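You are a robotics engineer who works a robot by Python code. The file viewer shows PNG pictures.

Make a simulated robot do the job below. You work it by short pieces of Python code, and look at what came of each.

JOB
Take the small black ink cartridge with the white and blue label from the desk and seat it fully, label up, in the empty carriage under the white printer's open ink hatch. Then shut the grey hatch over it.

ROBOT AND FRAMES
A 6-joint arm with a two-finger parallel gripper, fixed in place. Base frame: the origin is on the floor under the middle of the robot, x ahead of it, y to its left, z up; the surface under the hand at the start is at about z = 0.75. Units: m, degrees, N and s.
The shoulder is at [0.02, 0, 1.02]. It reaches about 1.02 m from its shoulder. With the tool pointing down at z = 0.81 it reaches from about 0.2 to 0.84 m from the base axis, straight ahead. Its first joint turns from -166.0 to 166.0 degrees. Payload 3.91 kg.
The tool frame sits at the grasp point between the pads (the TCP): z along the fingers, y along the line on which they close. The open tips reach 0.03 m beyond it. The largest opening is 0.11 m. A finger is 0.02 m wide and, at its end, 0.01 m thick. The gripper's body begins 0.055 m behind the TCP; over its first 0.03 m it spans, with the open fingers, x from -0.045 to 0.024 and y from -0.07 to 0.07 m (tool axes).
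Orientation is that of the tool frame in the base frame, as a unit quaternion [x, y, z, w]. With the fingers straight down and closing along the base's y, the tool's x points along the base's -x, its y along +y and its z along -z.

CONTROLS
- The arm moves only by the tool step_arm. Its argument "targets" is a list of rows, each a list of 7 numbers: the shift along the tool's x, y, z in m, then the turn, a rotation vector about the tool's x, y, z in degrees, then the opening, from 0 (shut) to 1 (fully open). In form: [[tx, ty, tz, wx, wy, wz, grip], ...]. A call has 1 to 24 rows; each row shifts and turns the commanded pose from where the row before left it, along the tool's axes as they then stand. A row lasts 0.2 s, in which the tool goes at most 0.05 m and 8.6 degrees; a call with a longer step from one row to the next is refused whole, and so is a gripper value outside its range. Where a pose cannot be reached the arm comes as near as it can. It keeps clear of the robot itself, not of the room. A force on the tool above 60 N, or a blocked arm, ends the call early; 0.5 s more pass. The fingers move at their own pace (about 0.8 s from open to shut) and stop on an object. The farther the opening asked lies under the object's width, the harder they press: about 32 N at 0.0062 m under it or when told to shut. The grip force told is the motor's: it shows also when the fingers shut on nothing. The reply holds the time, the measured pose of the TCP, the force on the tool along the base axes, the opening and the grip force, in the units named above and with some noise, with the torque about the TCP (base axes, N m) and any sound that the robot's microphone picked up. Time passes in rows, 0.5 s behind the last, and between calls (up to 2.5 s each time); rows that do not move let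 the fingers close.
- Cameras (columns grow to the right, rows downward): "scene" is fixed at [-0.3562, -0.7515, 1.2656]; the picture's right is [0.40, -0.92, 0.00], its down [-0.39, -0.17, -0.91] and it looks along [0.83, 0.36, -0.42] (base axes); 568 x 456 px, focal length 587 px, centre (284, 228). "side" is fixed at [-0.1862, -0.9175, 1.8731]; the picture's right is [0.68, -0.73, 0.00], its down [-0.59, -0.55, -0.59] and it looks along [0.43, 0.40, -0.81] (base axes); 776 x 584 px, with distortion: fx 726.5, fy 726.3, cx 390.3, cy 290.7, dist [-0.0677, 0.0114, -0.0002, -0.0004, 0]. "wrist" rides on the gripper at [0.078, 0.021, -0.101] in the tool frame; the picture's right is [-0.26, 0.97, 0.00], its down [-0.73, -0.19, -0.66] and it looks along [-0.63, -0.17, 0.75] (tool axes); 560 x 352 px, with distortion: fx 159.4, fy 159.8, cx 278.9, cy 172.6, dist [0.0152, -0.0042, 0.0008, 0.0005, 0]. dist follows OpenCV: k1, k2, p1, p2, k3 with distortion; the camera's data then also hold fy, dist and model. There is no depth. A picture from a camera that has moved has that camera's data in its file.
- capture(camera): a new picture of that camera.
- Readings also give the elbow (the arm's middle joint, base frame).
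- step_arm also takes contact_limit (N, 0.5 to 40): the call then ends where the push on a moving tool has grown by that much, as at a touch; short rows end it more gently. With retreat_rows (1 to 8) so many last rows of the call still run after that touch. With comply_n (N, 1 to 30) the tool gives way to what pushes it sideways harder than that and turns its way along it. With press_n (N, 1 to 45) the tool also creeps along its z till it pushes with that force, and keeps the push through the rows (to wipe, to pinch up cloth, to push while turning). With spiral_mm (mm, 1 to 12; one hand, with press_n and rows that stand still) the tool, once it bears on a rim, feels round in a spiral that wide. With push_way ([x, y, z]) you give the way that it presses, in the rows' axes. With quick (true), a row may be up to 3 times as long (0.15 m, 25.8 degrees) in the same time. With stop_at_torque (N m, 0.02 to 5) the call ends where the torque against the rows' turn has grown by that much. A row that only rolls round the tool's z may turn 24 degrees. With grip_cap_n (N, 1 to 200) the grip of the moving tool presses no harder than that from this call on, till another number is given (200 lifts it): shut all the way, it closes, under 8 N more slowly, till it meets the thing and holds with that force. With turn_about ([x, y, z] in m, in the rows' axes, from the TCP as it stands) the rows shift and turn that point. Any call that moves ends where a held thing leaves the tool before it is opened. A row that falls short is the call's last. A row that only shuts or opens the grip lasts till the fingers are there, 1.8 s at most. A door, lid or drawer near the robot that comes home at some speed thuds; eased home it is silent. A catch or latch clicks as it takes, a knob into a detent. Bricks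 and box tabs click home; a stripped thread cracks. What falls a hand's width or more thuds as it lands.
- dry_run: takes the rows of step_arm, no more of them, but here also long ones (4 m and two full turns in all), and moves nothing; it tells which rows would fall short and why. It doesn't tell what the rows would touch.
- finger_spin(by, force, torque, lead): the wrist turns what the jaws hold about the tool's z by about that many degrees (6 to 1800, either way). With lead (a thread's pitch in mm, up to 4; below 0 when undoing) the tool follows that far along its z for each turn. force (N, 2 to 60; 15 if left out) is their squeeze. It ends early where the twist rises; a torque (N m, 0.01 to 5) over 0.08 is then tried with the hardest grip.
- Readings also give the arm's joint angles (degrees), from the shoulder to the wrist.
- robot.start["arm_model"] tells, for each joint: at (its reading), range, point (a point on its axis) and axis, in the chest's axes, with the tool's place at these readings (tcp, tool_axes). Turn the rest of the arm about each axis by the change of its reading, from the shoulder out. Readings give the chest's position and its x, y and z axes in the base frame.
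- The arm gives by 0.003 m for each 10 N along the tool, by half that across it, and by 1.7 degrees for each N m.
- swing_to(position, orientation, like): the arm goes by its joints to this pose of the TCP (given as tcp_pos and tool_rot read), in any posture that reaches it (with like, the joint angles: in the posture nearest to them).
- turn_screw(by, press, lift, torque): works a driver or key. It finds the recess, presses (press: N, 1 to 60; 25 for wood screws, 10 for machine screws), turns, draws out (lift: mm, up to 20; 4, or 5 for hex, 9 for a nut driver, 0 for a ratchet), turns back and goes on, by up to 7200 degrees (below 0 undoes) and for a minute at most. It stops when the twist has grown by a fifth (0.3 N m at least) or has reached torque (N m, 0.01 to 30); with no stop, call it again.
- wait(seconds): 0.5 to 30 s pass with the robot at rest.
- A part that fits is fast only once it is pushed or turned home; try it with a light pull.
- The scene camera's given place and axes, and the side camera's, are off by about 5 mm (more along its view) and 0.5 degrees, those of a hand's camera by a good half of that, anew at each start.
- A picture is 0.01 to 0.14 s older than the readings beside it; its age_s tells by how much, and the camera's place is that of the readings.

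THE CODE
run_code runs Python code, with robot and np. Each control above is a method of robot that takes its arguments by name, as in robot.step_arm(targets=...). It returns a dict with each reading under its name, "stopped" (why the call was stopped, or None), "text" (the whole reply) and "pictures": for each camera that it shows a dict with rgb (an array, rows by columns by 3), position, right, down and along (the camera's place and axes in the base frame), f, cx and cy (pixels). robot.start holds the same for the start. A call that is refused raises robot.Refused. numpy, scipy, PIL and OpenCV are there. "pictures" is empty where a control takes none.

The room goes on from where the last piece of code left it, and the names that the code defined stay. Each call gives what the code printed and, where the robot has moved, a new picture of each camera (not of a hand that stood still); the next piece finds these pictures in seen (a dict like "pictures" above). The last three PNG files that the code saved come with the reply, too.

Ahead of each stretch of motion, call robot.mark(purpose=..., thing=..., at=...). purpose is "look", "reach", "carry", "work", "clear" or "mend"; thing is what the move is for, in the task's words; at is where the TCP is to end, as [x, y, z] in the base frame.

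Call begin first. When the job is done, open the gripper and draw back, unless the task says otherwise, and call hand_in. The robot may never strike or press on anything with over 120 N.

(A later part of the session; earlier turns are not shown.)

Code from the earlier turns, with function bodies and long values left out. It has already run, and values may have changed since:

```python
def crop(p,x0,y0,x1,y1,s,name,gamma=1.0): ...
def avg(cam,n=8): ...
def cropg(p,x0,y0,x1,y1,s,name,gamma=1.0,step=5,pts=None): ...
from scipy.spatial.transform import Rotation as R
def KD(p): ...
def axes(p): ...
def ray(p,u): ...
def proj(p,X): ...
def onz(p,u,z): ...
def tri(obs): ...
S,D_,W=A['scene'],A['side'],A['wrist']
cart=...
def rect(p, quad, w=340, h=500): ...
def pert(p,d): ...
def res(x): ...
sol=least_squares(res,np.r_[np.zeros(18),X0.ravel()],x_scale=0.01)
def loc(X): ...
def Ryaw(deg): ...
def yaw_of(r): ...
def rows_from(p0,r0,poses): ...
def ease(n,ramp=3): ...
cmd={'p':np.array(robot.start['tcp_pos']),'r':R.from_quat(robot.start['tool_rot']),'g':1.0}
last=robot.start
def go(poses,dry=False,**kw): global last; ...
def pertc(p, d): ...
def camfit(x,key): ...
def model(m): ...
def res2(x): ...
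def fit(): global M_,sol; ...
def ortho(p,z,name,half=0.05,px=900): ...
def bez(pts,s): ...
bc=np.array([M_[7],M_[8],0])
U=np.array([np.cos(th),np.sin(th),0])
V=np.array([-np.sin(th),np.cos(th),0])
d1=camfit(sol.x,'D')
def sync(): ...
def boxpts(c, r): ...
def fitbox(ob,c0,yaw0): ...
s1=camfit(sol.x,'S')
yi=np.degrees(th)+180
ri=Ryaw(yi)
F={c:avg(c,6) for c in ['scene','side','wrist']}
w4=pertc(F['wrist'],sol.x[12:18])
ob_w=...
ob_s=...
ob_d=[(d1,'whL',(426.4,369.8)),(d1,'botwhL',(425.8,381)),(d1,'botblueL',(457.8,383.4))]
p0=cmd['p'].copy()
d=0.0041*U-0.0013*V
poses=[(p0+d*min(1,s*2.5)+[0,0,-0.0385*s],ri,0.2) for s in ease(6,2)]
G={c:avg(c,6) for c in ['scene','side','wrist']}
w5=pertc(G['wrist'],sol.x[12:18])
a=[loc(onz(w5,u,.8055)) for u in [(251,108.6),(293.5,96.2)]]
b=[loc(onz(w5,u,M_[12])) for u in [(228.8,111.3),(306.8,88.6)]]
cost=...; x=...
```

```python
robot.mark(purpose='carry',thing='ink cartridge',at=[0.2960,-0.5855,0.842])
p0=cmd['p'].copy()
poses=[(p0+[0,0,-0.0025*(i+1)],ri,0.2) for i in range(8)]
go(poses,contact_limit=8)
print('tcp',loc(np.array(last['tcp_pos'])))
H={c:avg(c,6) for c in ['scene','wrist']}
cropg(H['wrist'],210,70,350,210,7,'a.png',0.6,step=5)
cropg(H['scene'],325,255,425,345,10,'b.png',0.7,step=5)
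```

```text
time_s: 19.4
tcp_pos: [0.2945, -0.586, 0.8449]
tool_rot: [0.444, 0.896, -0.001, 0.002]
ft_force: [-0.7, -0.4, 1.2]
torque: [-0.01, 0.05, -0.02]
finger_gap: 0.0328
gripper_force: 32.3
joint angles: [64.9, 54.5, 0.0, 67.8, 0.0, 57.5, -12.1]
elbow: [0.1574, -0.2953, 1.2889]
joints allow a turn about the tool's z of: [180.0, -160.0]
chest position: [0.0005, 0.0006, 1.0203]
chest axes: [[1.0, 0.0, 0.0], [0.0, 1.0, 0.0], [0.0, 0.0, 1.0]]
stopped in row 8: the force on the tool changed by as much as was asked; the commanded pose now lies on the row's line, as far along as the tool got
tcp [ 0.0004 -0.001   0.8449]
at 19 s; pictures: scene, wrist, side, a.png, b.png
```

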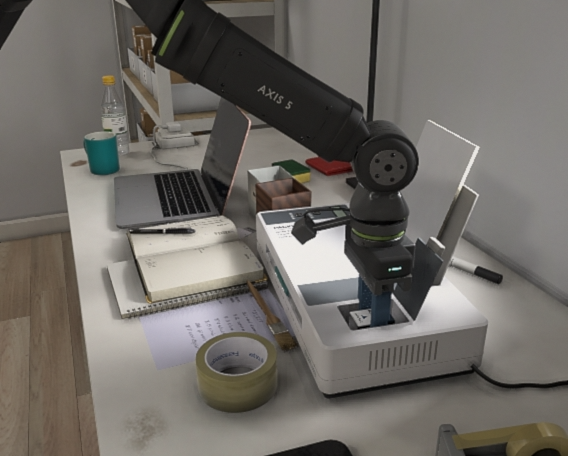

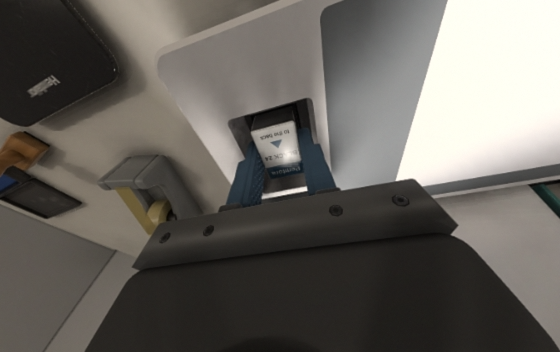

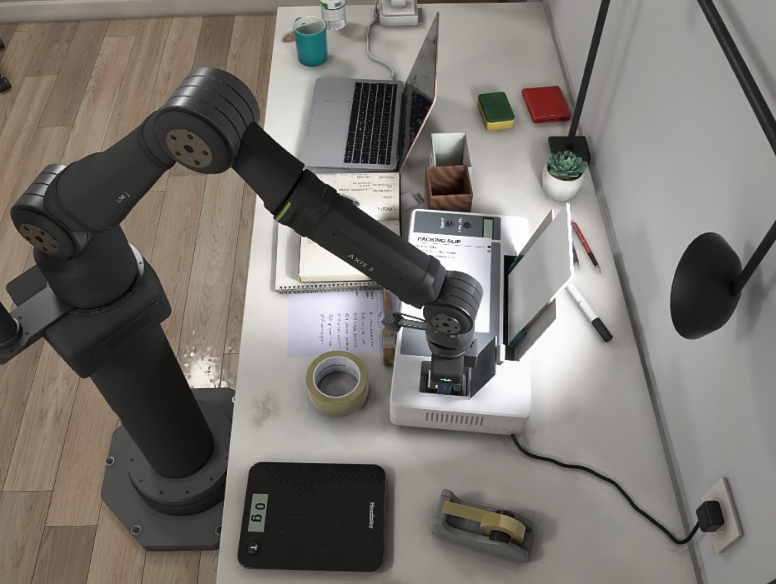

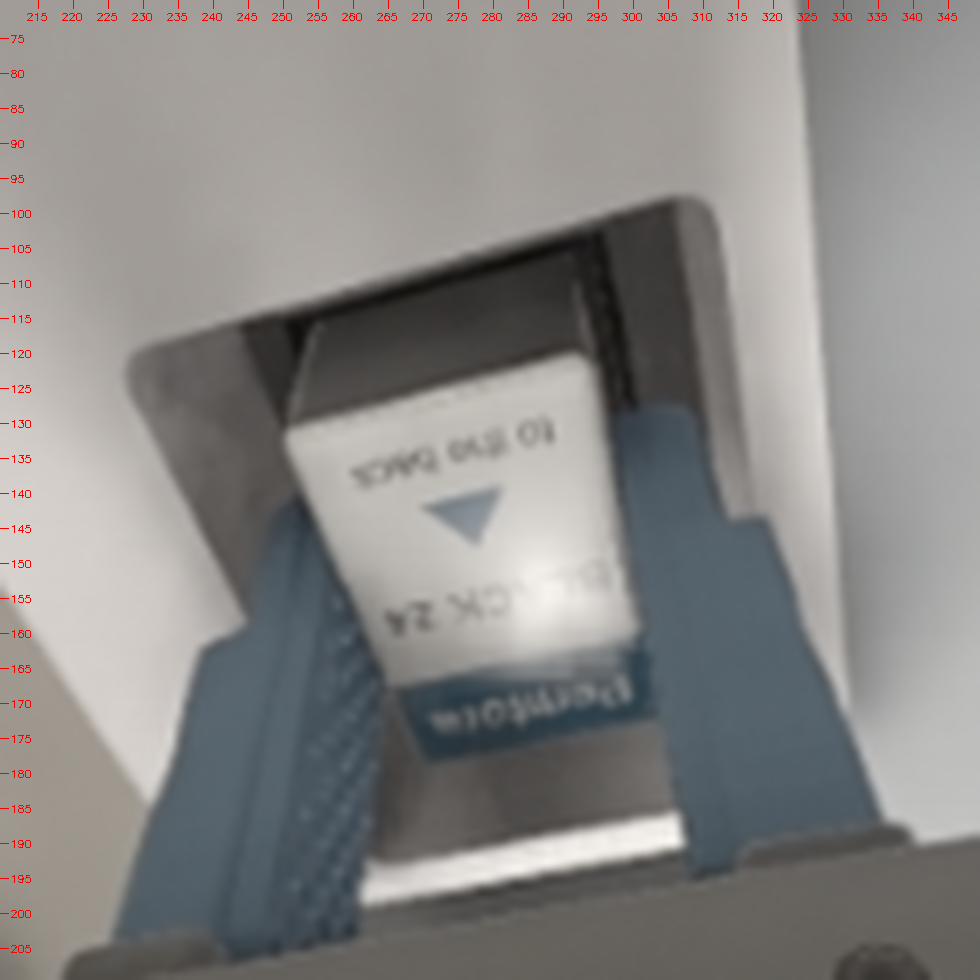

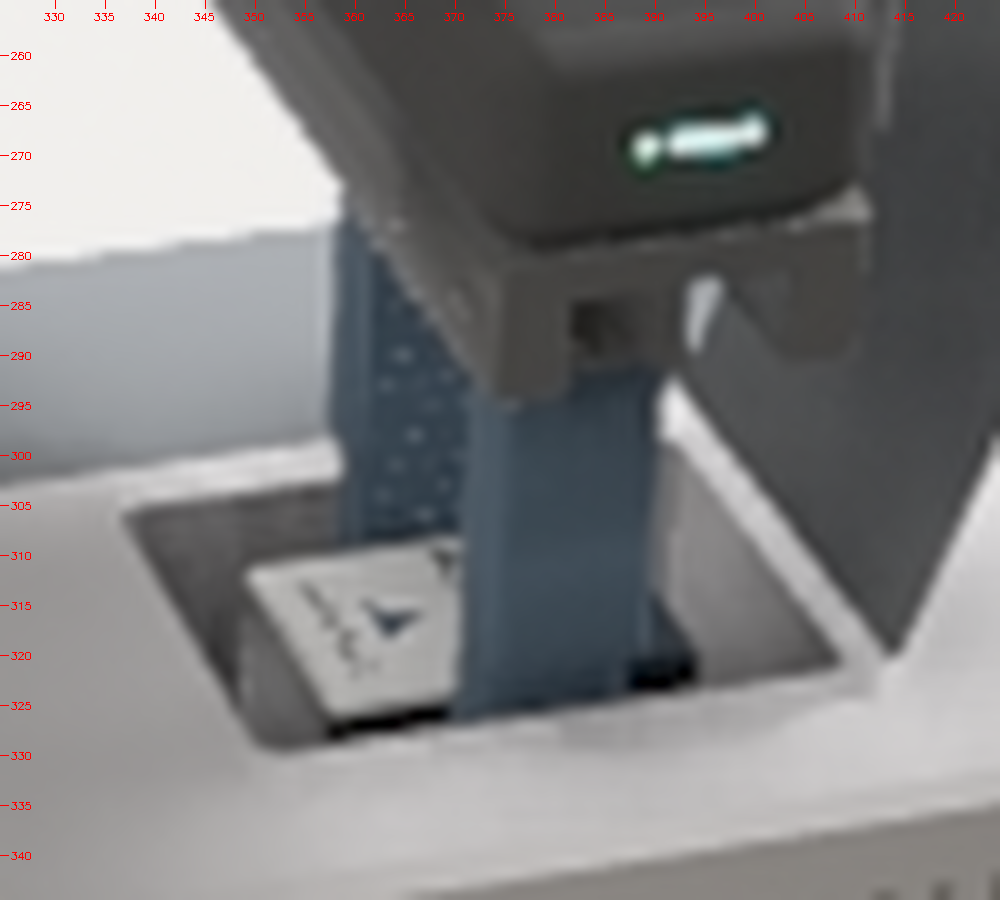

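```python
robot.mark(purpose='work',thing='ink cartridge',at=[0.2945,-0.586,0.842])
last=robot.step_arm(targets=[[0,0,0,0,0,0,0.2]]*6,press_n=18); print(last['text'])
print('tcp',loc(np.array(last['tcp_pos'])))
I={c:avg(c,6) for c in ['scene','wrist']}
cropg(I['wrist'],210,70,350,210,7,'a.png',0.6,step=5)
cropg(I['scene'],325,255,425,345,10,'b.png',0.7,step=5)
```

```text
time_s: 20.7
tcp_pos: [0.2945, -0.586, 0.8447]
tool_rot: [0.444, 0.896, -0.001, 0.001]
ft_force: [0.2, -0.4, 17.3]
mean force: [-0.05, -0.27, 14.15]
torque: [0.18, 0.13, 0.01]
finger_gap: 0.0328
gripper_force: 31.7
joint angles: [64.8, 54.6, 0.0, 67.7, -0.1, 57.6, -12.1]
elbow: [0.1597, -0.292, 1.2855]
joints allow a turn about the tool's z of: [180.0, -160.0]
chest position: [0.0003, 0.0009, 1.0203]
chest axes: [[1.0, 0.0, 0.0002], [0.0, 1.0, -0.0003], [-0.0002, 0.0003, 1.0]]
tcp [ 0.0004 -0.001   0.8447]
at 21 s; pictures: scene, wrist, side, a.png, b.png
```

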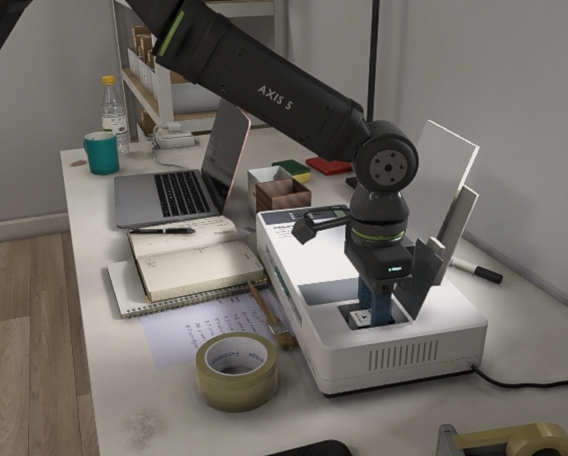

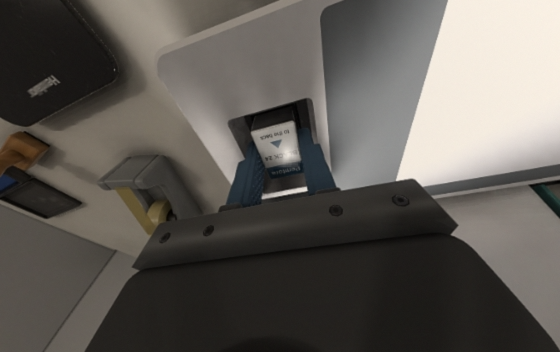

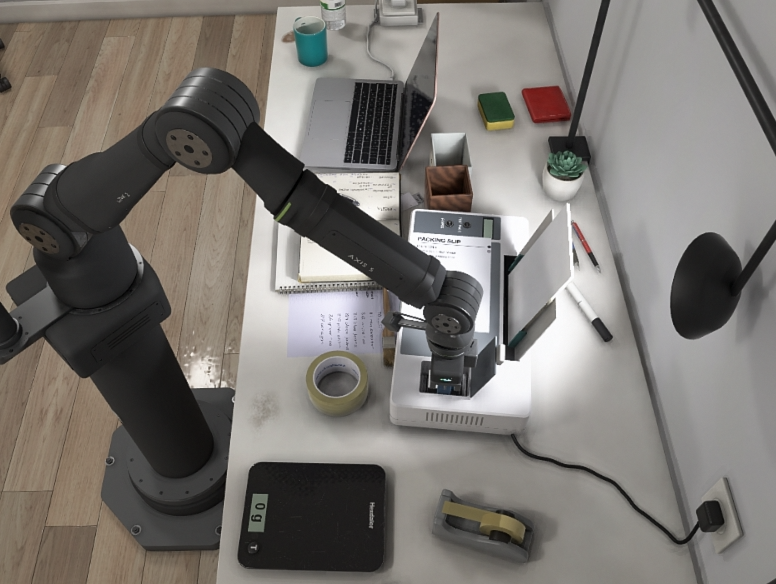

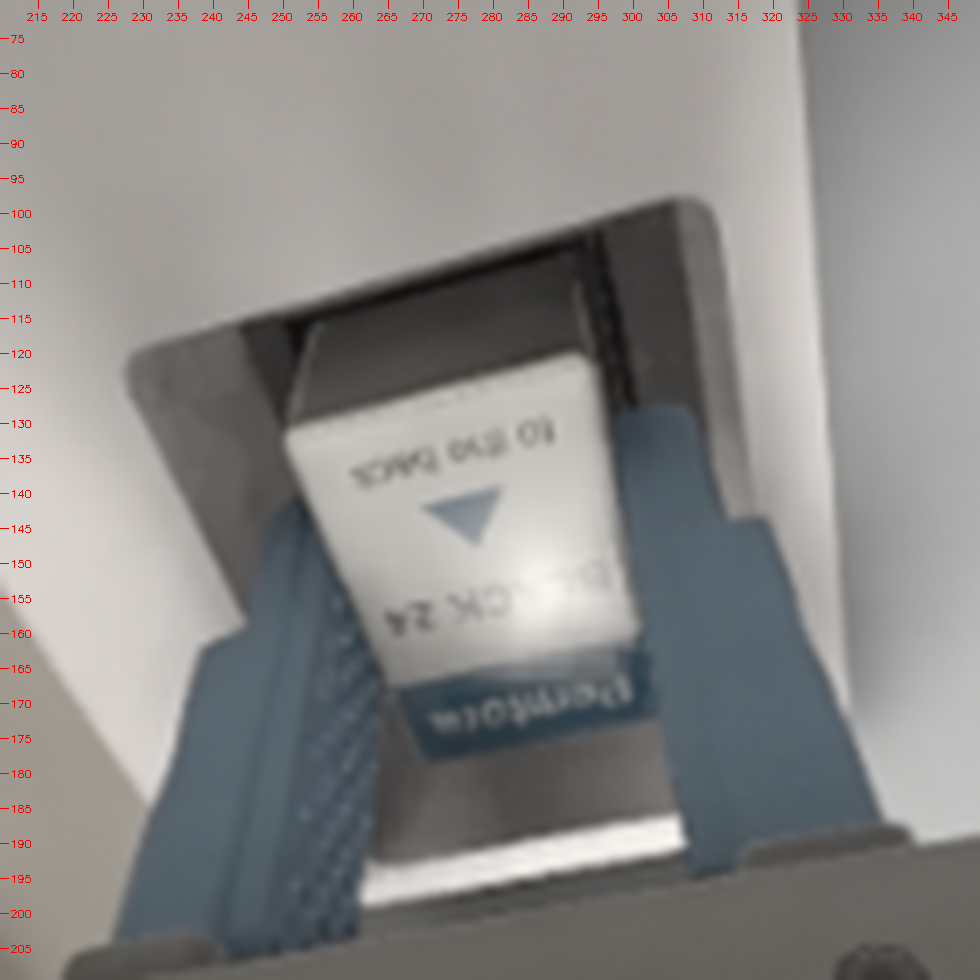

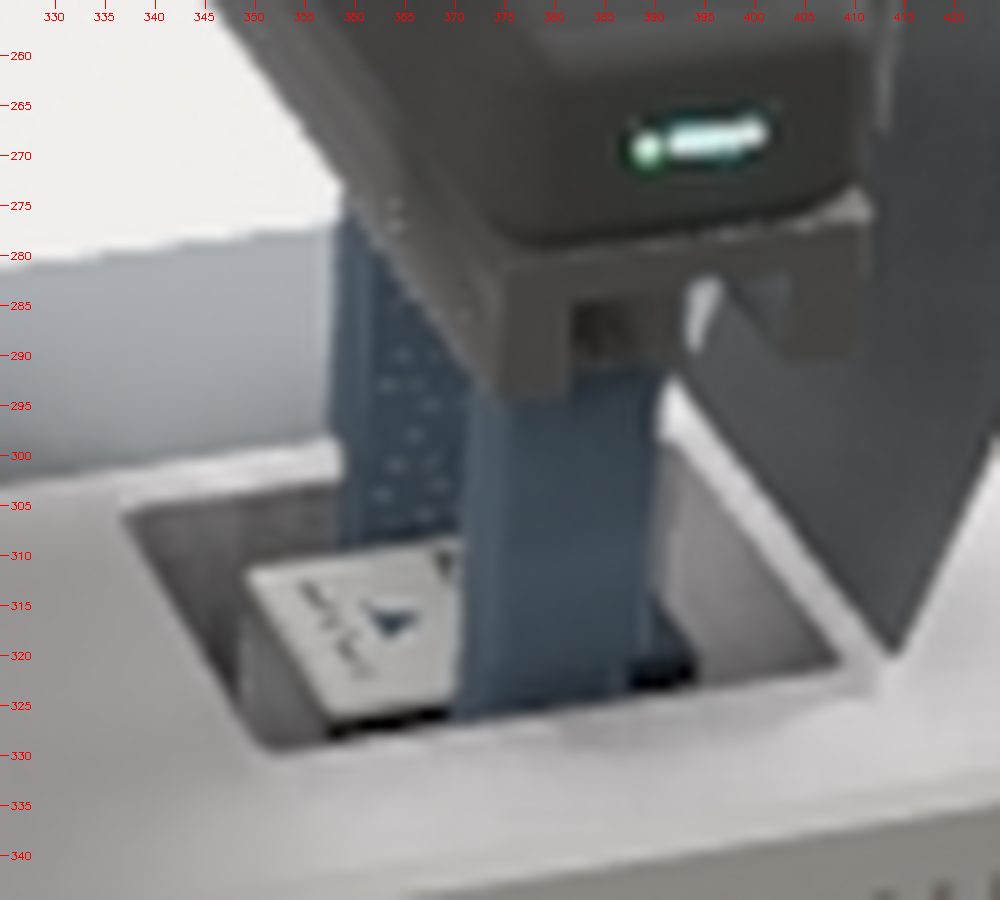

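```python
w6=pertc(I['wrist'],sol.x[12:18])
b=[loc(onz(w6,u,M_[12])) for u in [(225.6,120.4),(311.3,95.6)]]; print('rim corners',b,np.linalg.norm(b[0]-b[1]))
so=[(s1,'whR',(348.7,311.3)),(s1,'whL',(357.2,325.9)),(s1,'blueL',(394.4,319.7))]
x,cost=fitbox([(w6,k,u) for _,k,u in ob_w]+so,[.295,-.585,.794],127.4); print('bottom',loc(x[:3]),np.degrees(x[3:]),cost)
for z in (0.830,0.831,0.832,0.833,0.834):
    print(z,[loc(onz(s1,u,z))[:2] for _,k,u in so])
print('bay by scene',[loc(onz(s1,cart[k][0],M_[12]))[:2] for k in('bayFL','bayFR','bayBR')])
print('rise of TCP from desk to seat',0.8447-0.8014,' floor over desk',M_[16]-M_[6])
```

```text
rim corners [array([-0.0404, -0.0299,  0.836 ]), array([-0.0407,  0.0297,  0.836 ])] 0.059593724054412454
bottom [-0.0009 -0.0008  0.7941] [ -0.619   -0.4136 127.356 ] 1.779655914266701
0.83 [array([-0.0257,  0.02  ]), array([-0.0263, -0.015 ]), array([ 0.0257, -0.0134])]
0.831 [array([-0.0263,  0.0186]), array([-0.0268, -0.0164]), array([ 0.0251, -0.0148])]
0.832 [array([-0.0268,  0.0171]), array([-0.0274, -0.0178]), array([ 0.0244, -0.0161])]
0.833 [array([-0.0273,  0.0157]), array([-0.0279, -0.0192]), array([ 0.0238, -0.0175])]
0.834 [array([-0.0279,  0.0142]), array([-0.0284, -0.0205]), array([ 0.0231, -0.0189])]
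bay by scene [array([-0.0388,  0.0289]), array([-0.0397, -0.0296]), array([ 0.0394, -0.0291])]
rise of TCP from desk to seat 0.043300000000000005  floor over desk 0.042761508909597845
at 21 s; pictures: none, as the robot has not moved
```

```python
r=robot.capture(camera='scene'); print(r['text'])
cropg(S,410,228,452,270,24,'a.png',0.8)
cropg(D_,485,330,515,380,20,'b.png',1.3)
cropg(W,25,105,90,142,16,'c.png',1.0)
```

```text
taken
at 21 s; pictures: a.png, b.png, c.png
```

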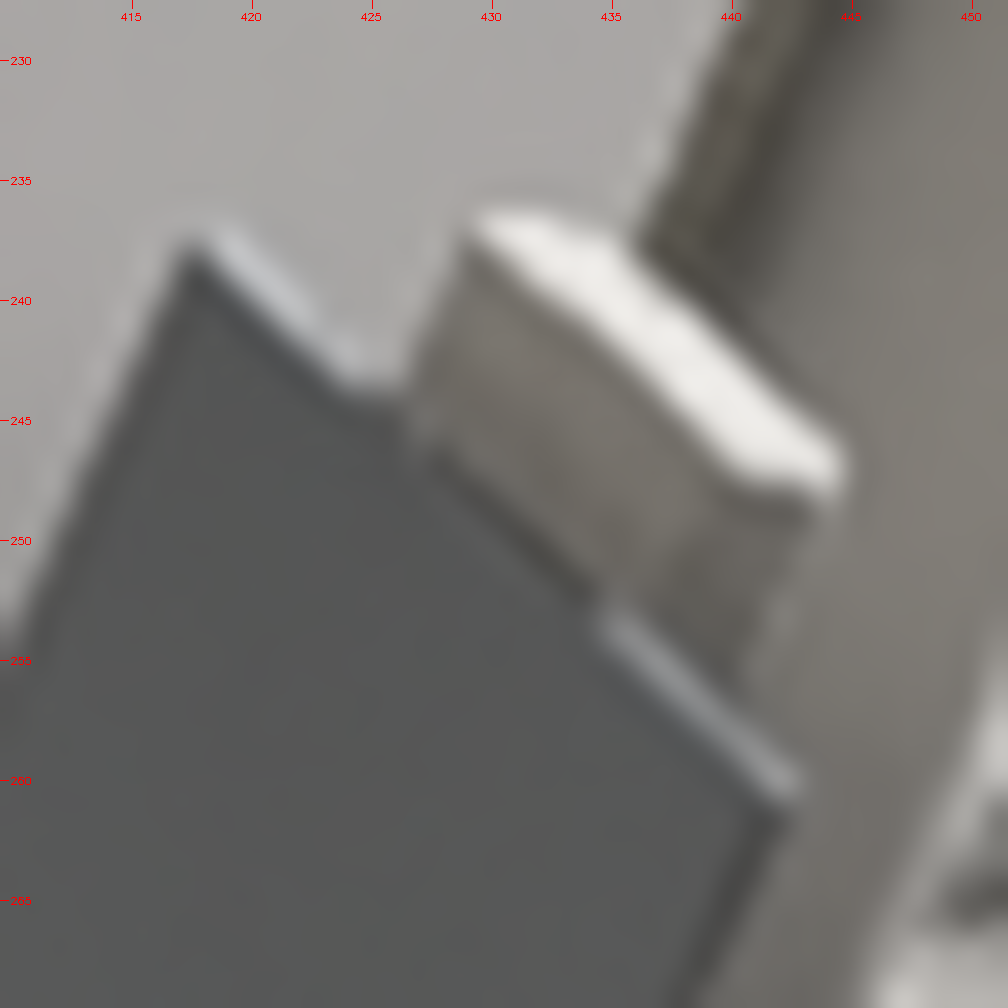

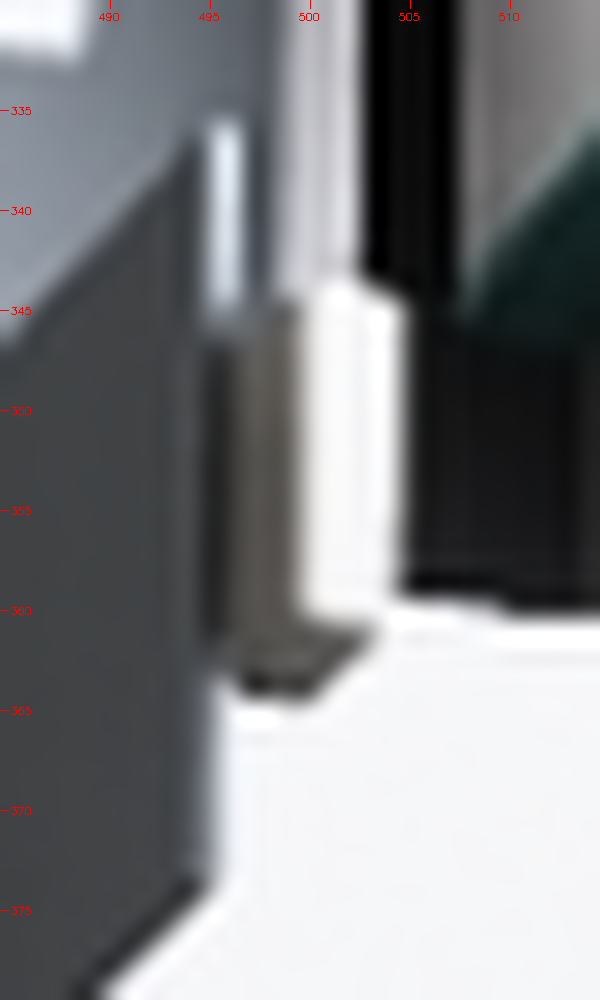

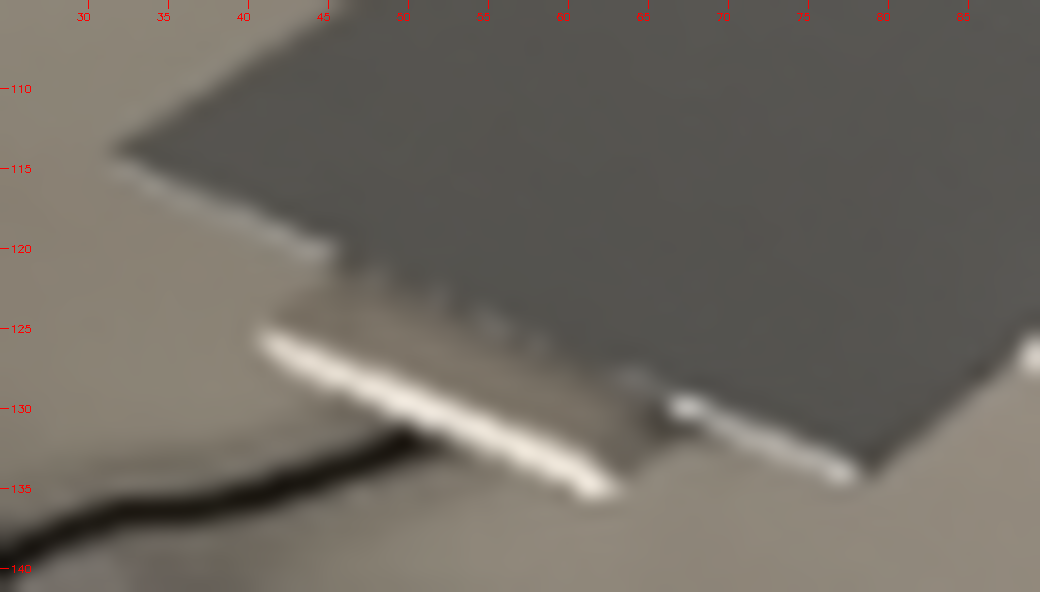

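```python
w0=camfit(sol.x,'W0')
hu,hz=0.044,0.8383; a0=np.radians(110.2)
def hframe(X):
    l=loc(X); d=np.array([l[0]-hu,l[2]-hz]); er=np.array([-np.cos(a0),np.sin(a0)]);en=np.array([np.sin(a0),np.cos(a0)]); return np.array([d@er,d@en,l[1]])
for n,o in [('end in L',[(s1,(429,236.7)),(d1,(499.7,343.3)),(w0,(63.7,134.7))]),('end in R',[(s1,(440.2,247.7)),(d1,(499.6,360.5)),(w0,(40.7,124.7))]),('end out R',[(s1,(444.8,248.2)),(d1,(504.3,361.3))]),('end out L',[(s1,(433.7,236.8)),(d1,(504.8,344.4))]),('topL',[(s1,cart['topL'][0]),(d1,cart['topL'][1])]),('topR',[(s1,cart['topR'][0]),(d1,cart['topR'][1])])]:
    X,e=tri(o); print(n,loc(X),hframe(X),e)
o,d=ray(d1,(499.8,364.8)); t=(-0.015-(o-bc)@V)/(d@V); print('tab base',hframe(o+t*d))
last=robot.wait(seconds=0.5); print(last['text'])
```

```text
end in L [0.0793 0.0165 0.9299] [0.0982 0.0015 0.0165] [array([0.2, 0.3]), array([ 0.5, -0.8]), array([-0.3, -0.6])]
end in R [ 0.0789 -0.0154  0.9301] [ 0.0982  0.0011 -0.0154] [array([ 0.1, -0. ]), array([ 0. , -0.1]), array([-0. , -0.1])]
end out R [ 0.0859 -0.0148  0.928 ] [ 0.0987  0.0084 -0.0148] [array([0.3, 0.1]), array([-0.2, -0.2])]
end out L [0.0857 0.0145 0.9299] [0.1004 0.0075 0.0145] [array([0.7, 0.3]), array([-0.5, -0.5])]
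topL [0.0722 0.0337 0.9217] [ 0.088  -0.0024  0.0337] [array([-0.1, -0. ]), array([0.1, 0.1])]
topR [ 0.0732 -0.0337  0.9214] [ 0.0881 -0.0012 -0.0337] [array([0., 0.]), array([-0., -0.])]
tab base [ 0.0861  0.0076 -0.015 ]
time_s: 21.2
tcp_pos: [0.2945, -0.586, 0.8447]
tool_rot: [0.444, 0.896, -0.001, 0.001]
ft_force: [0.6, 0.5, 17.4]
mean force: [0.0, 0.19, 17.28]
torque: [0.16, 0.09, -0.02]
finger_gap: 0.0328
gripper_force: 31.9
joint angles: [64.8, 54.6, 0.0, 67.7, -0.1, 57.6, -12.1]
elbow: [0.1597, -0.292, 1.2855]
chest position: [0.0003, 0.0009, 1.0203]
chest axes: [[1.0, 0.0, 0.0002], [0.0, 1.0, -0.0003], [-0.0002, 0.0003, 1.0]]
at 21 s; pictures: scene, wrist, side
```

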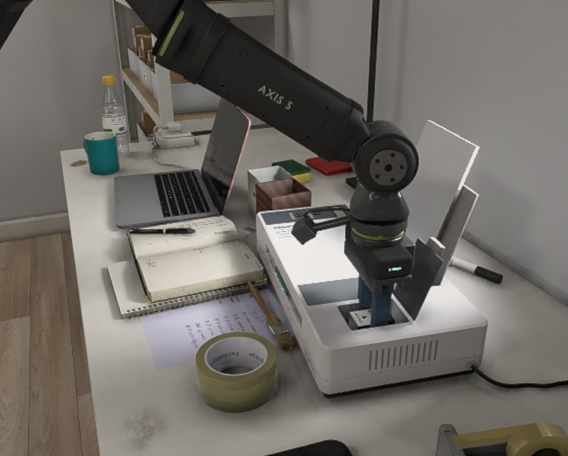

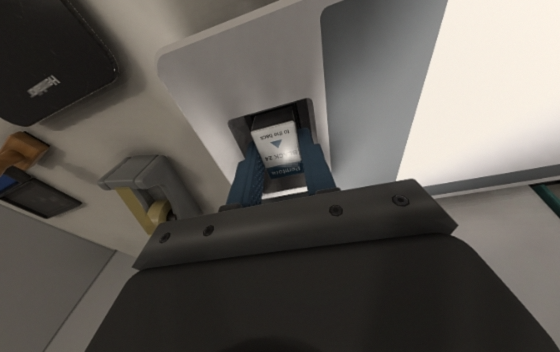

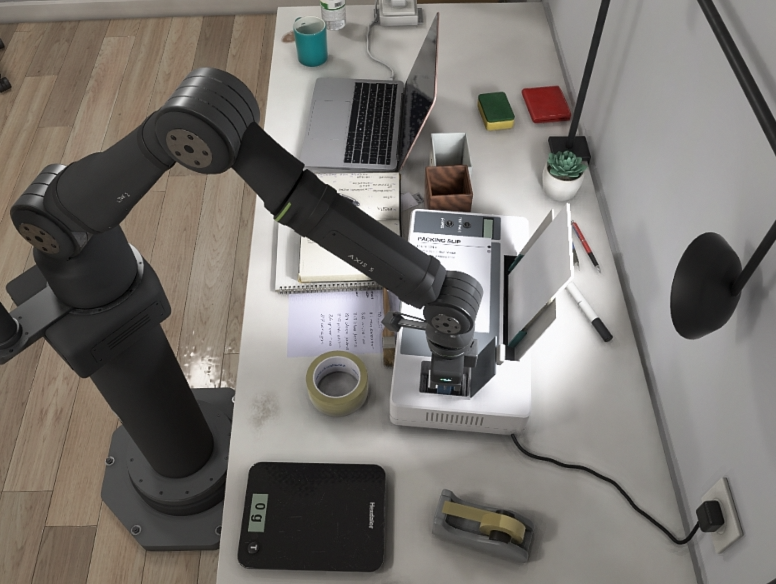

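```python
def Pw(u,v,z): return bc+u*U+v*V+np.array([0,0,z])
pm=np.array(last['tcp_pos'])
cmd.update(p=pm-[0,0,0.0052],r=ri)     # the commanded pose lies this far under the measured one at 17 N
robot.mark(purpose='clear',thing='ink cartridge',at=[float(pm[0]),float(pm[1]),0.88])
g=0.337
poses=[(pm-[0,0,0.0008],ri,0.2),(pm-[0,0,0.0008],ri,g),(pm-[0,0,0.0008],ri,g),(pm-[0,0,0.0008],ri,g),(pm-[0,0,0.0008],ri,g)]
go(poses)
```

```text
time_s: 22.5
tcp_pos: [0.295, -0.5852, 0.8411]
tool_rot: [0.444, 0.896, -0.001, 0.001]
ft_force: [0.0, -0.4, -0.1]
mean force: [-0.27, 0.04, -0.06]
torque: [0.03, 0.01, 0.0]
finger_gap: 0.0367
gripper_force: 0.0
joint angles: [64.8, 54.8, 0.0, 68.0, -0.1, 57.2, -12.1]
elbow: [0.1596, -0.295, 1.2873]
joints allow a turn about the tool's z of: [180.0, -160.0]
chest position: [0.0005, 0.0006, 1.0203]
chest axes: [[1.0, 0.0, 0.0], [0.0, 1.0, 0.0], [0.0, 0.0, 1.0]]
at 23 s; pictures: scene, wrist, side
```

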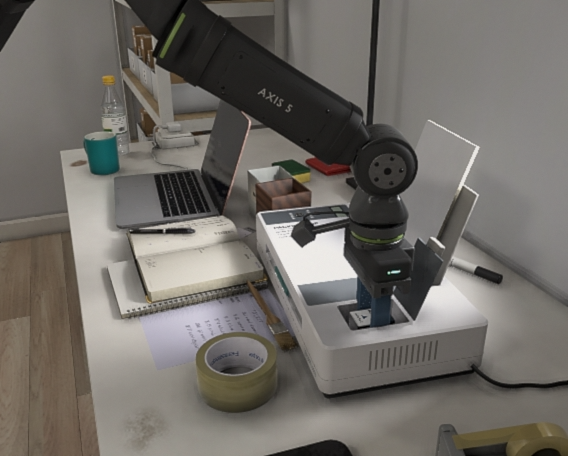

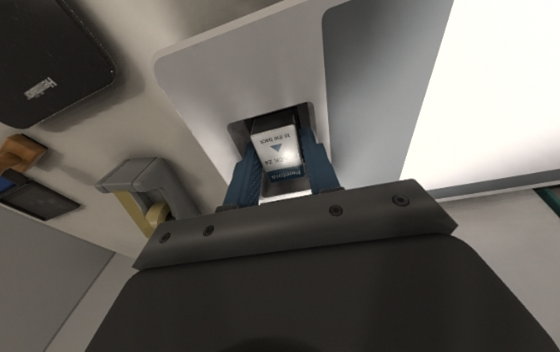

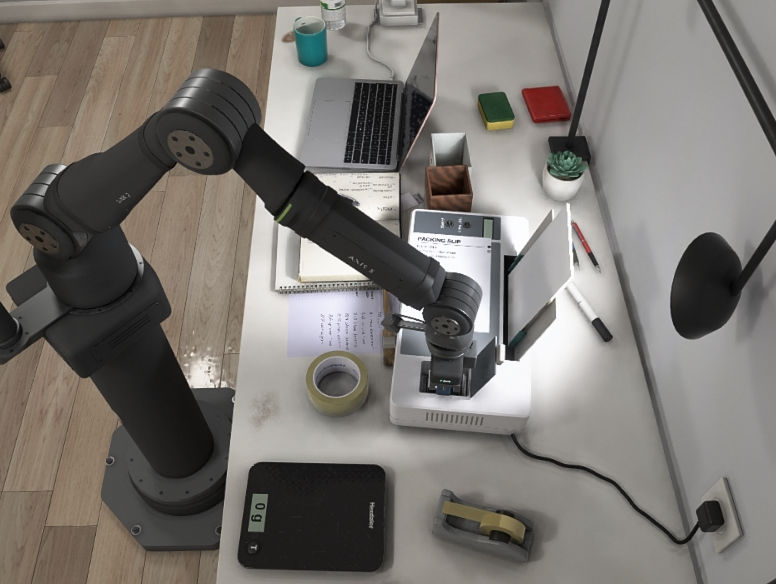

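```python
sync(); p0=cmd['p'].copy()
robot.mark(purpose='clear',thing='ink cartridge',at=[float(p0[0]),float(p0[1]),0.88])
hv2=Pw(0.081,0.0003,0.970)
poses=[(p0+[0,0,dz],ri,g) for dz in (0.006,0.018,0.036)]
robot.mark(purpose='reach',thing='grey hatch',at=[float(hv2[0]),float(hv2[1]),0.952])
w=np.cumsum([1,1,1,1,1,1,.8,.5]);w/=w[-1]
for s in w:
    poses.append((bez([p0+[0,0,.036],Pw(0,0,.95),Pw(.035,0,.988),hv2],s),ri,g if s<.3 else 0.42))
for q,_,gg in poses: print(loc(q),gg)
go(poses)
print('tcp',loc(np.array(last['tcp_pos'])))
J={c:avg(c,6) for c in ['scene','side','wrist']}
cropg(J['wrist'],200,0,360,180,6,'a.png',0.7,step=5)
cropg(J['scene'],325,195,465,345,7,'b.png',0.7,step=5)
cropg(J['side'],405,320,525,410,8,'c.png',0.7,step=5)
```

```text
[ 0.0001 -0.0001  0.8471] 0.337
[ 0.0001 -0.0001  0.8591] 0.337
[ 0.0001 -0.0001  0.8771] 0.337
[ 0.002  -0.0001  0.905 ] 0.337
[ 0.0074 -0.      0.9287] 0.337
[ 0.0161 -0.      0.9478] 0.42
[0.0276 0.     0.962 ] 0.42
[0.0415 0.0001 0.971 ] 0.42
[0.0576 0.0002 0.9744] 0.42
[0.0717 0.0002 0.9729] 0.42
[0.081  0.0003 0.97  ] 0.42
time_s: 25.2
tcp_pos: [0.3449, -0.6518, 0.9694]
tool_rot: [0.444, 0.896, -0.001, 0.001]
ft_force: [0.0, -0.4, 0.7]
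torque: [-0.01, 0.0, 0.03]
finger_gap: 0.046
gripper_force: 0.1
joint angles: [63.5, 57.4, 0.0, 42.4, -0.1, 80.0, -10.8]
elbow: [0.172, -0.3022, 1.2707]
joints allow a turn about the tool's z of: [180.0, -160.0]
chest position: [0.0005, 0.0006, 1.0203]
chest axes: [[1.0, 0.0, 0.0], [0.0, 1.0, 0.0], [0.0, 0.0, 1.0]]
tcp [ 0.0833 -0.001   0.9694]
at 25 s; pictures: scene, wrist, side, a.png, b.png, c.png
```

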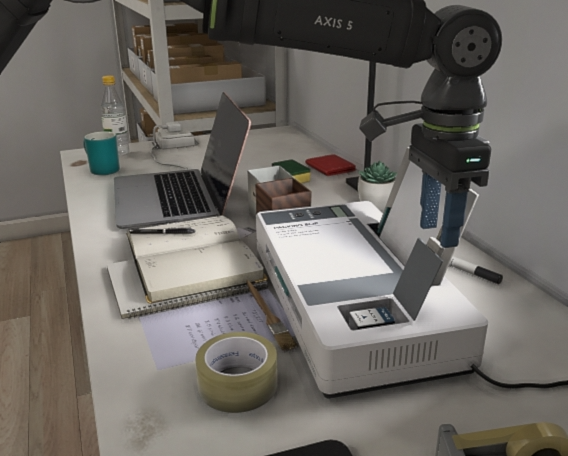

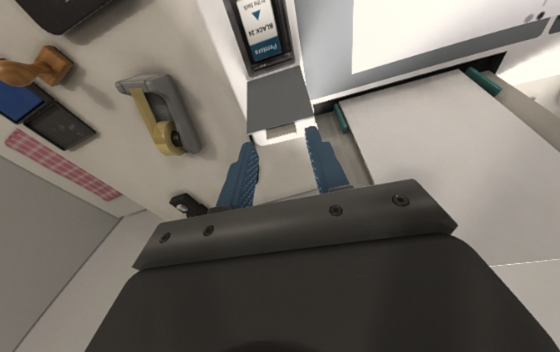

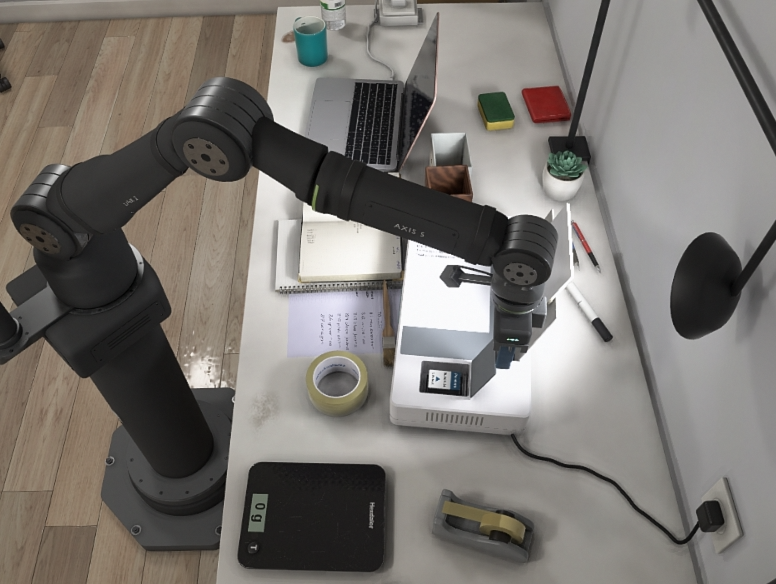

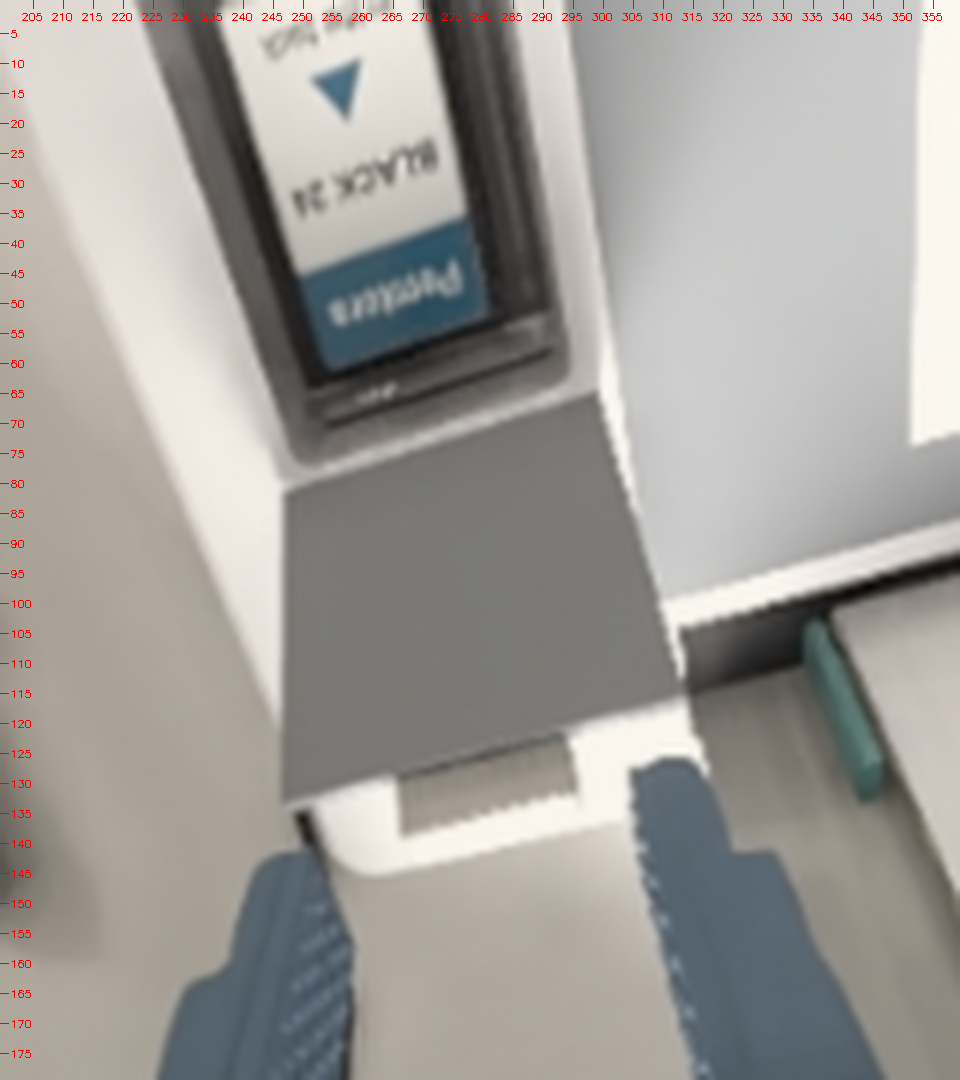

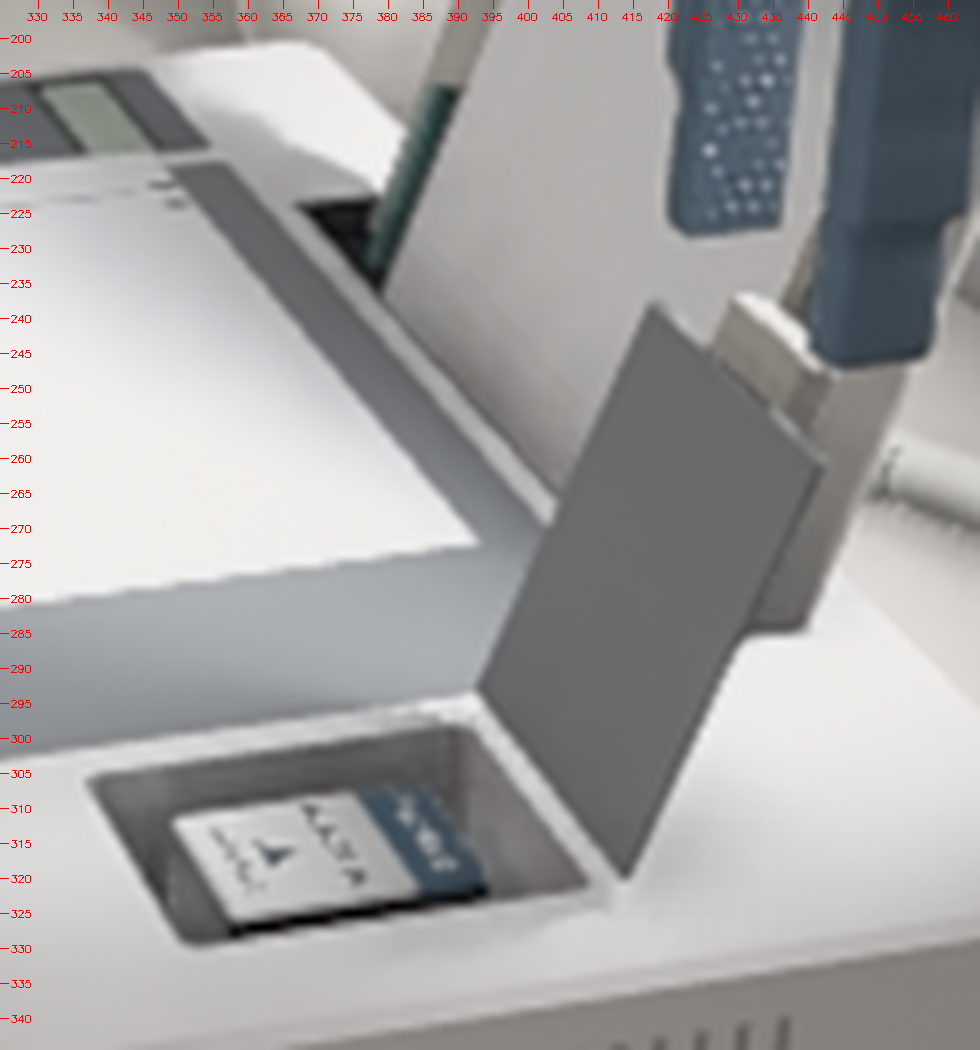

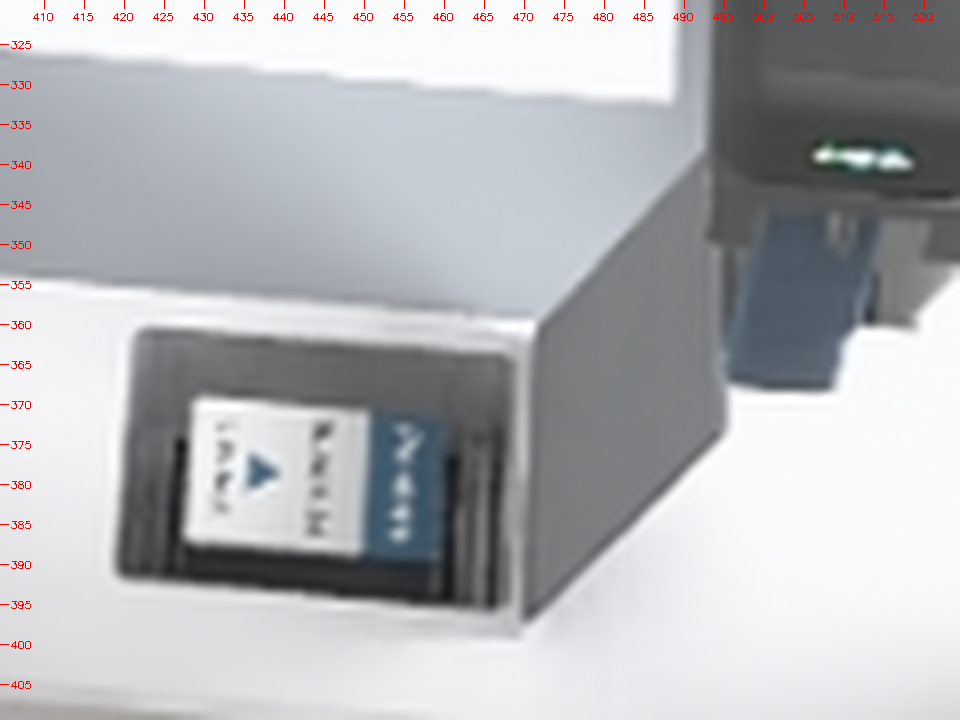

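```python
w7=pertc(J['wrist'],sol.x[12:18])
x,cost=fitbox([(s1,'whR',(348.8,311.2)),(s1,'whL',(357.2,326)),(s1,'blueL',(394.5,320.8)),(d1,'whR',(428.4,368.8)),(d1,'whL',(427.3,387.3)),(d1,'blueL',(459,389.7)),(d1,'blueR',(460,371)),(w7,'blueL',(254.5,61.8)),(w7,'blueR',(282,51.7))],[.295,-.585,.794],127.4); print('cartridge bottom',loc(x[:3]),np.degrees(x[3:]),cost)
print('hatch top',[loc(onz(w7,u,.9214)) for u in [(246.5,133.3),(313.7,115.3)]],'hinge',[loc(onz(w7,u,.8395)) for u in [(246.7,81.5),(299.2,64.5)]])
print('tab end',[loc(onz(w7,u,.930)) for u in [(266.5,139),(296.2,131.5)]])
for n,o in [('R',[(w7,(266.5,139)),(s1,(440.2,247.7))]),('L',[(w7,(296.2,131.5)),(s1,(429,236.7))]),('topR',[(w7,(246.5,133.3)),(s1,cart['topR'][0])]),('topL',[(w7,(313.7,115.3)),(s1,cart['topL'][0])])]:
    X,e=tri(o);print(n,loc(X),e)
rr=R.from_quat(last['tool_rot']);tp=np.array(last['tcp_pos']);gg=last['finger_gap']/2
for n,u,y in [('near tip front',(443,247.2),-(gg+.009)),('near tip back',(457.5,245.6),-(gg+.009)),('far tip front',(422.7,228.5),gg+.0005),('far tip back',(436,227),gg+.0005)]:
    o,d=ray(s1,u); t=(y-0.001-(o-bc)@V)/(d@V); print(n,loc(o+t*d))
```

```text
cartridge bottom [-0.0006  0.0007  0.7927] [  0.7227  -0.7504 127.5906] 9.396060927828026
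hatch top [array([ 0.0719, -0.0334,  0.9214]), array([0.0717, 0.0339, 0.9214])] hinge [array([ 0.042 , -0.0332,  0.8395]), array([0.042 , 0.0342, 0.8395])]
tab end [array([ 0.0789, -0.0141,  0.93  ]), array([0.0789, 0.0152, 0.93  ])]
R [ 0.0793 -0.0143  0.9294] [array([0. , 0.1]), array([-0.,  0.])]
L [0.0783 0.0152 0.9311] [array([ 0., -0.]), array([ 0., -0.])]
topR [ 0.0726 -0.0337  0.9212] [array([0. , 0.6]), array([-0.4,  0.2])]
topL [0.072  0.0338 0.9215] [array([-0. ,  0.4]), array([-0.3,  0.1])]
near tip front [ 0.0723 -0.033   0.9402]
near tip back [ 0.0917 -0.033   0.94  ]
far tip front [0.0719 0.0225 0.9403]
far tip back [0.0907 0.0225 0.9403]
at 25 s; pictures: none, as the robot has not moved
```

```python
p0=cmd['p'].copy(); d=-0.001*U+0.001*V+np.array([0,0,-0.0168])
robot.mark(purpose='reach',thing='grey hatch',at=[float(a) for a in np.array(last['tcp_pos'])+d])
poses=[(p0+d*s,ri,0.42-0.08*s) for s in (0.4,0.8,1.0)]+[(p0+d,ri,0.0),(p0+d,ri,0.0),(p0+d,ri,0.0)]
go(poses,contact_limit=6,grip_cap_n=8)
print('tcp',loc(np.array(last['tcp_pos'])))
K={c:avg(c,6) for c in ['scene','wrist']}
cropg(K['wrist'],230,90,340,180,9,'a.png',0.9,step=5)
cropg(K['scene'],400,215,470,285,14,'b.png',0.7,step=5)
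```

```text
time_s: 28.0
tcp_pos: [0.3436, -0.6483, 0.9528]
tool_rot: [0.444, 0.896, -0.002, 0.001]
ft_force: [-0.5, -0.5, -1.0]
torque: [-0.02, 0.02, 0.02]
finger_gap: 0.03
gripper_force: 5.4
joint angles: [63.4, 57.8, 0.0, 44.2, -0.2, 77.9, -10.6]
elbow: [0.1728, -0.3026, 1.2674]
joints allow a turn about the tool's z of: [180.0, -160.0]
chest position: [0.0005, 0.0006, 1.0203]
chest axes: [[1.0, 0.0, 0.0], [0.0, 1.0, 0.0], [0.0, 0.0, 1.0]]
stopped in row 4: the force on the tool changed by as much as was asked; the commanded pose now lies on the row's line, as far along as the tool got
tcp [0.0797 0.0001 0.9528]
at 28 s; pictures: scene, wrist, side, a.png, b.png
```

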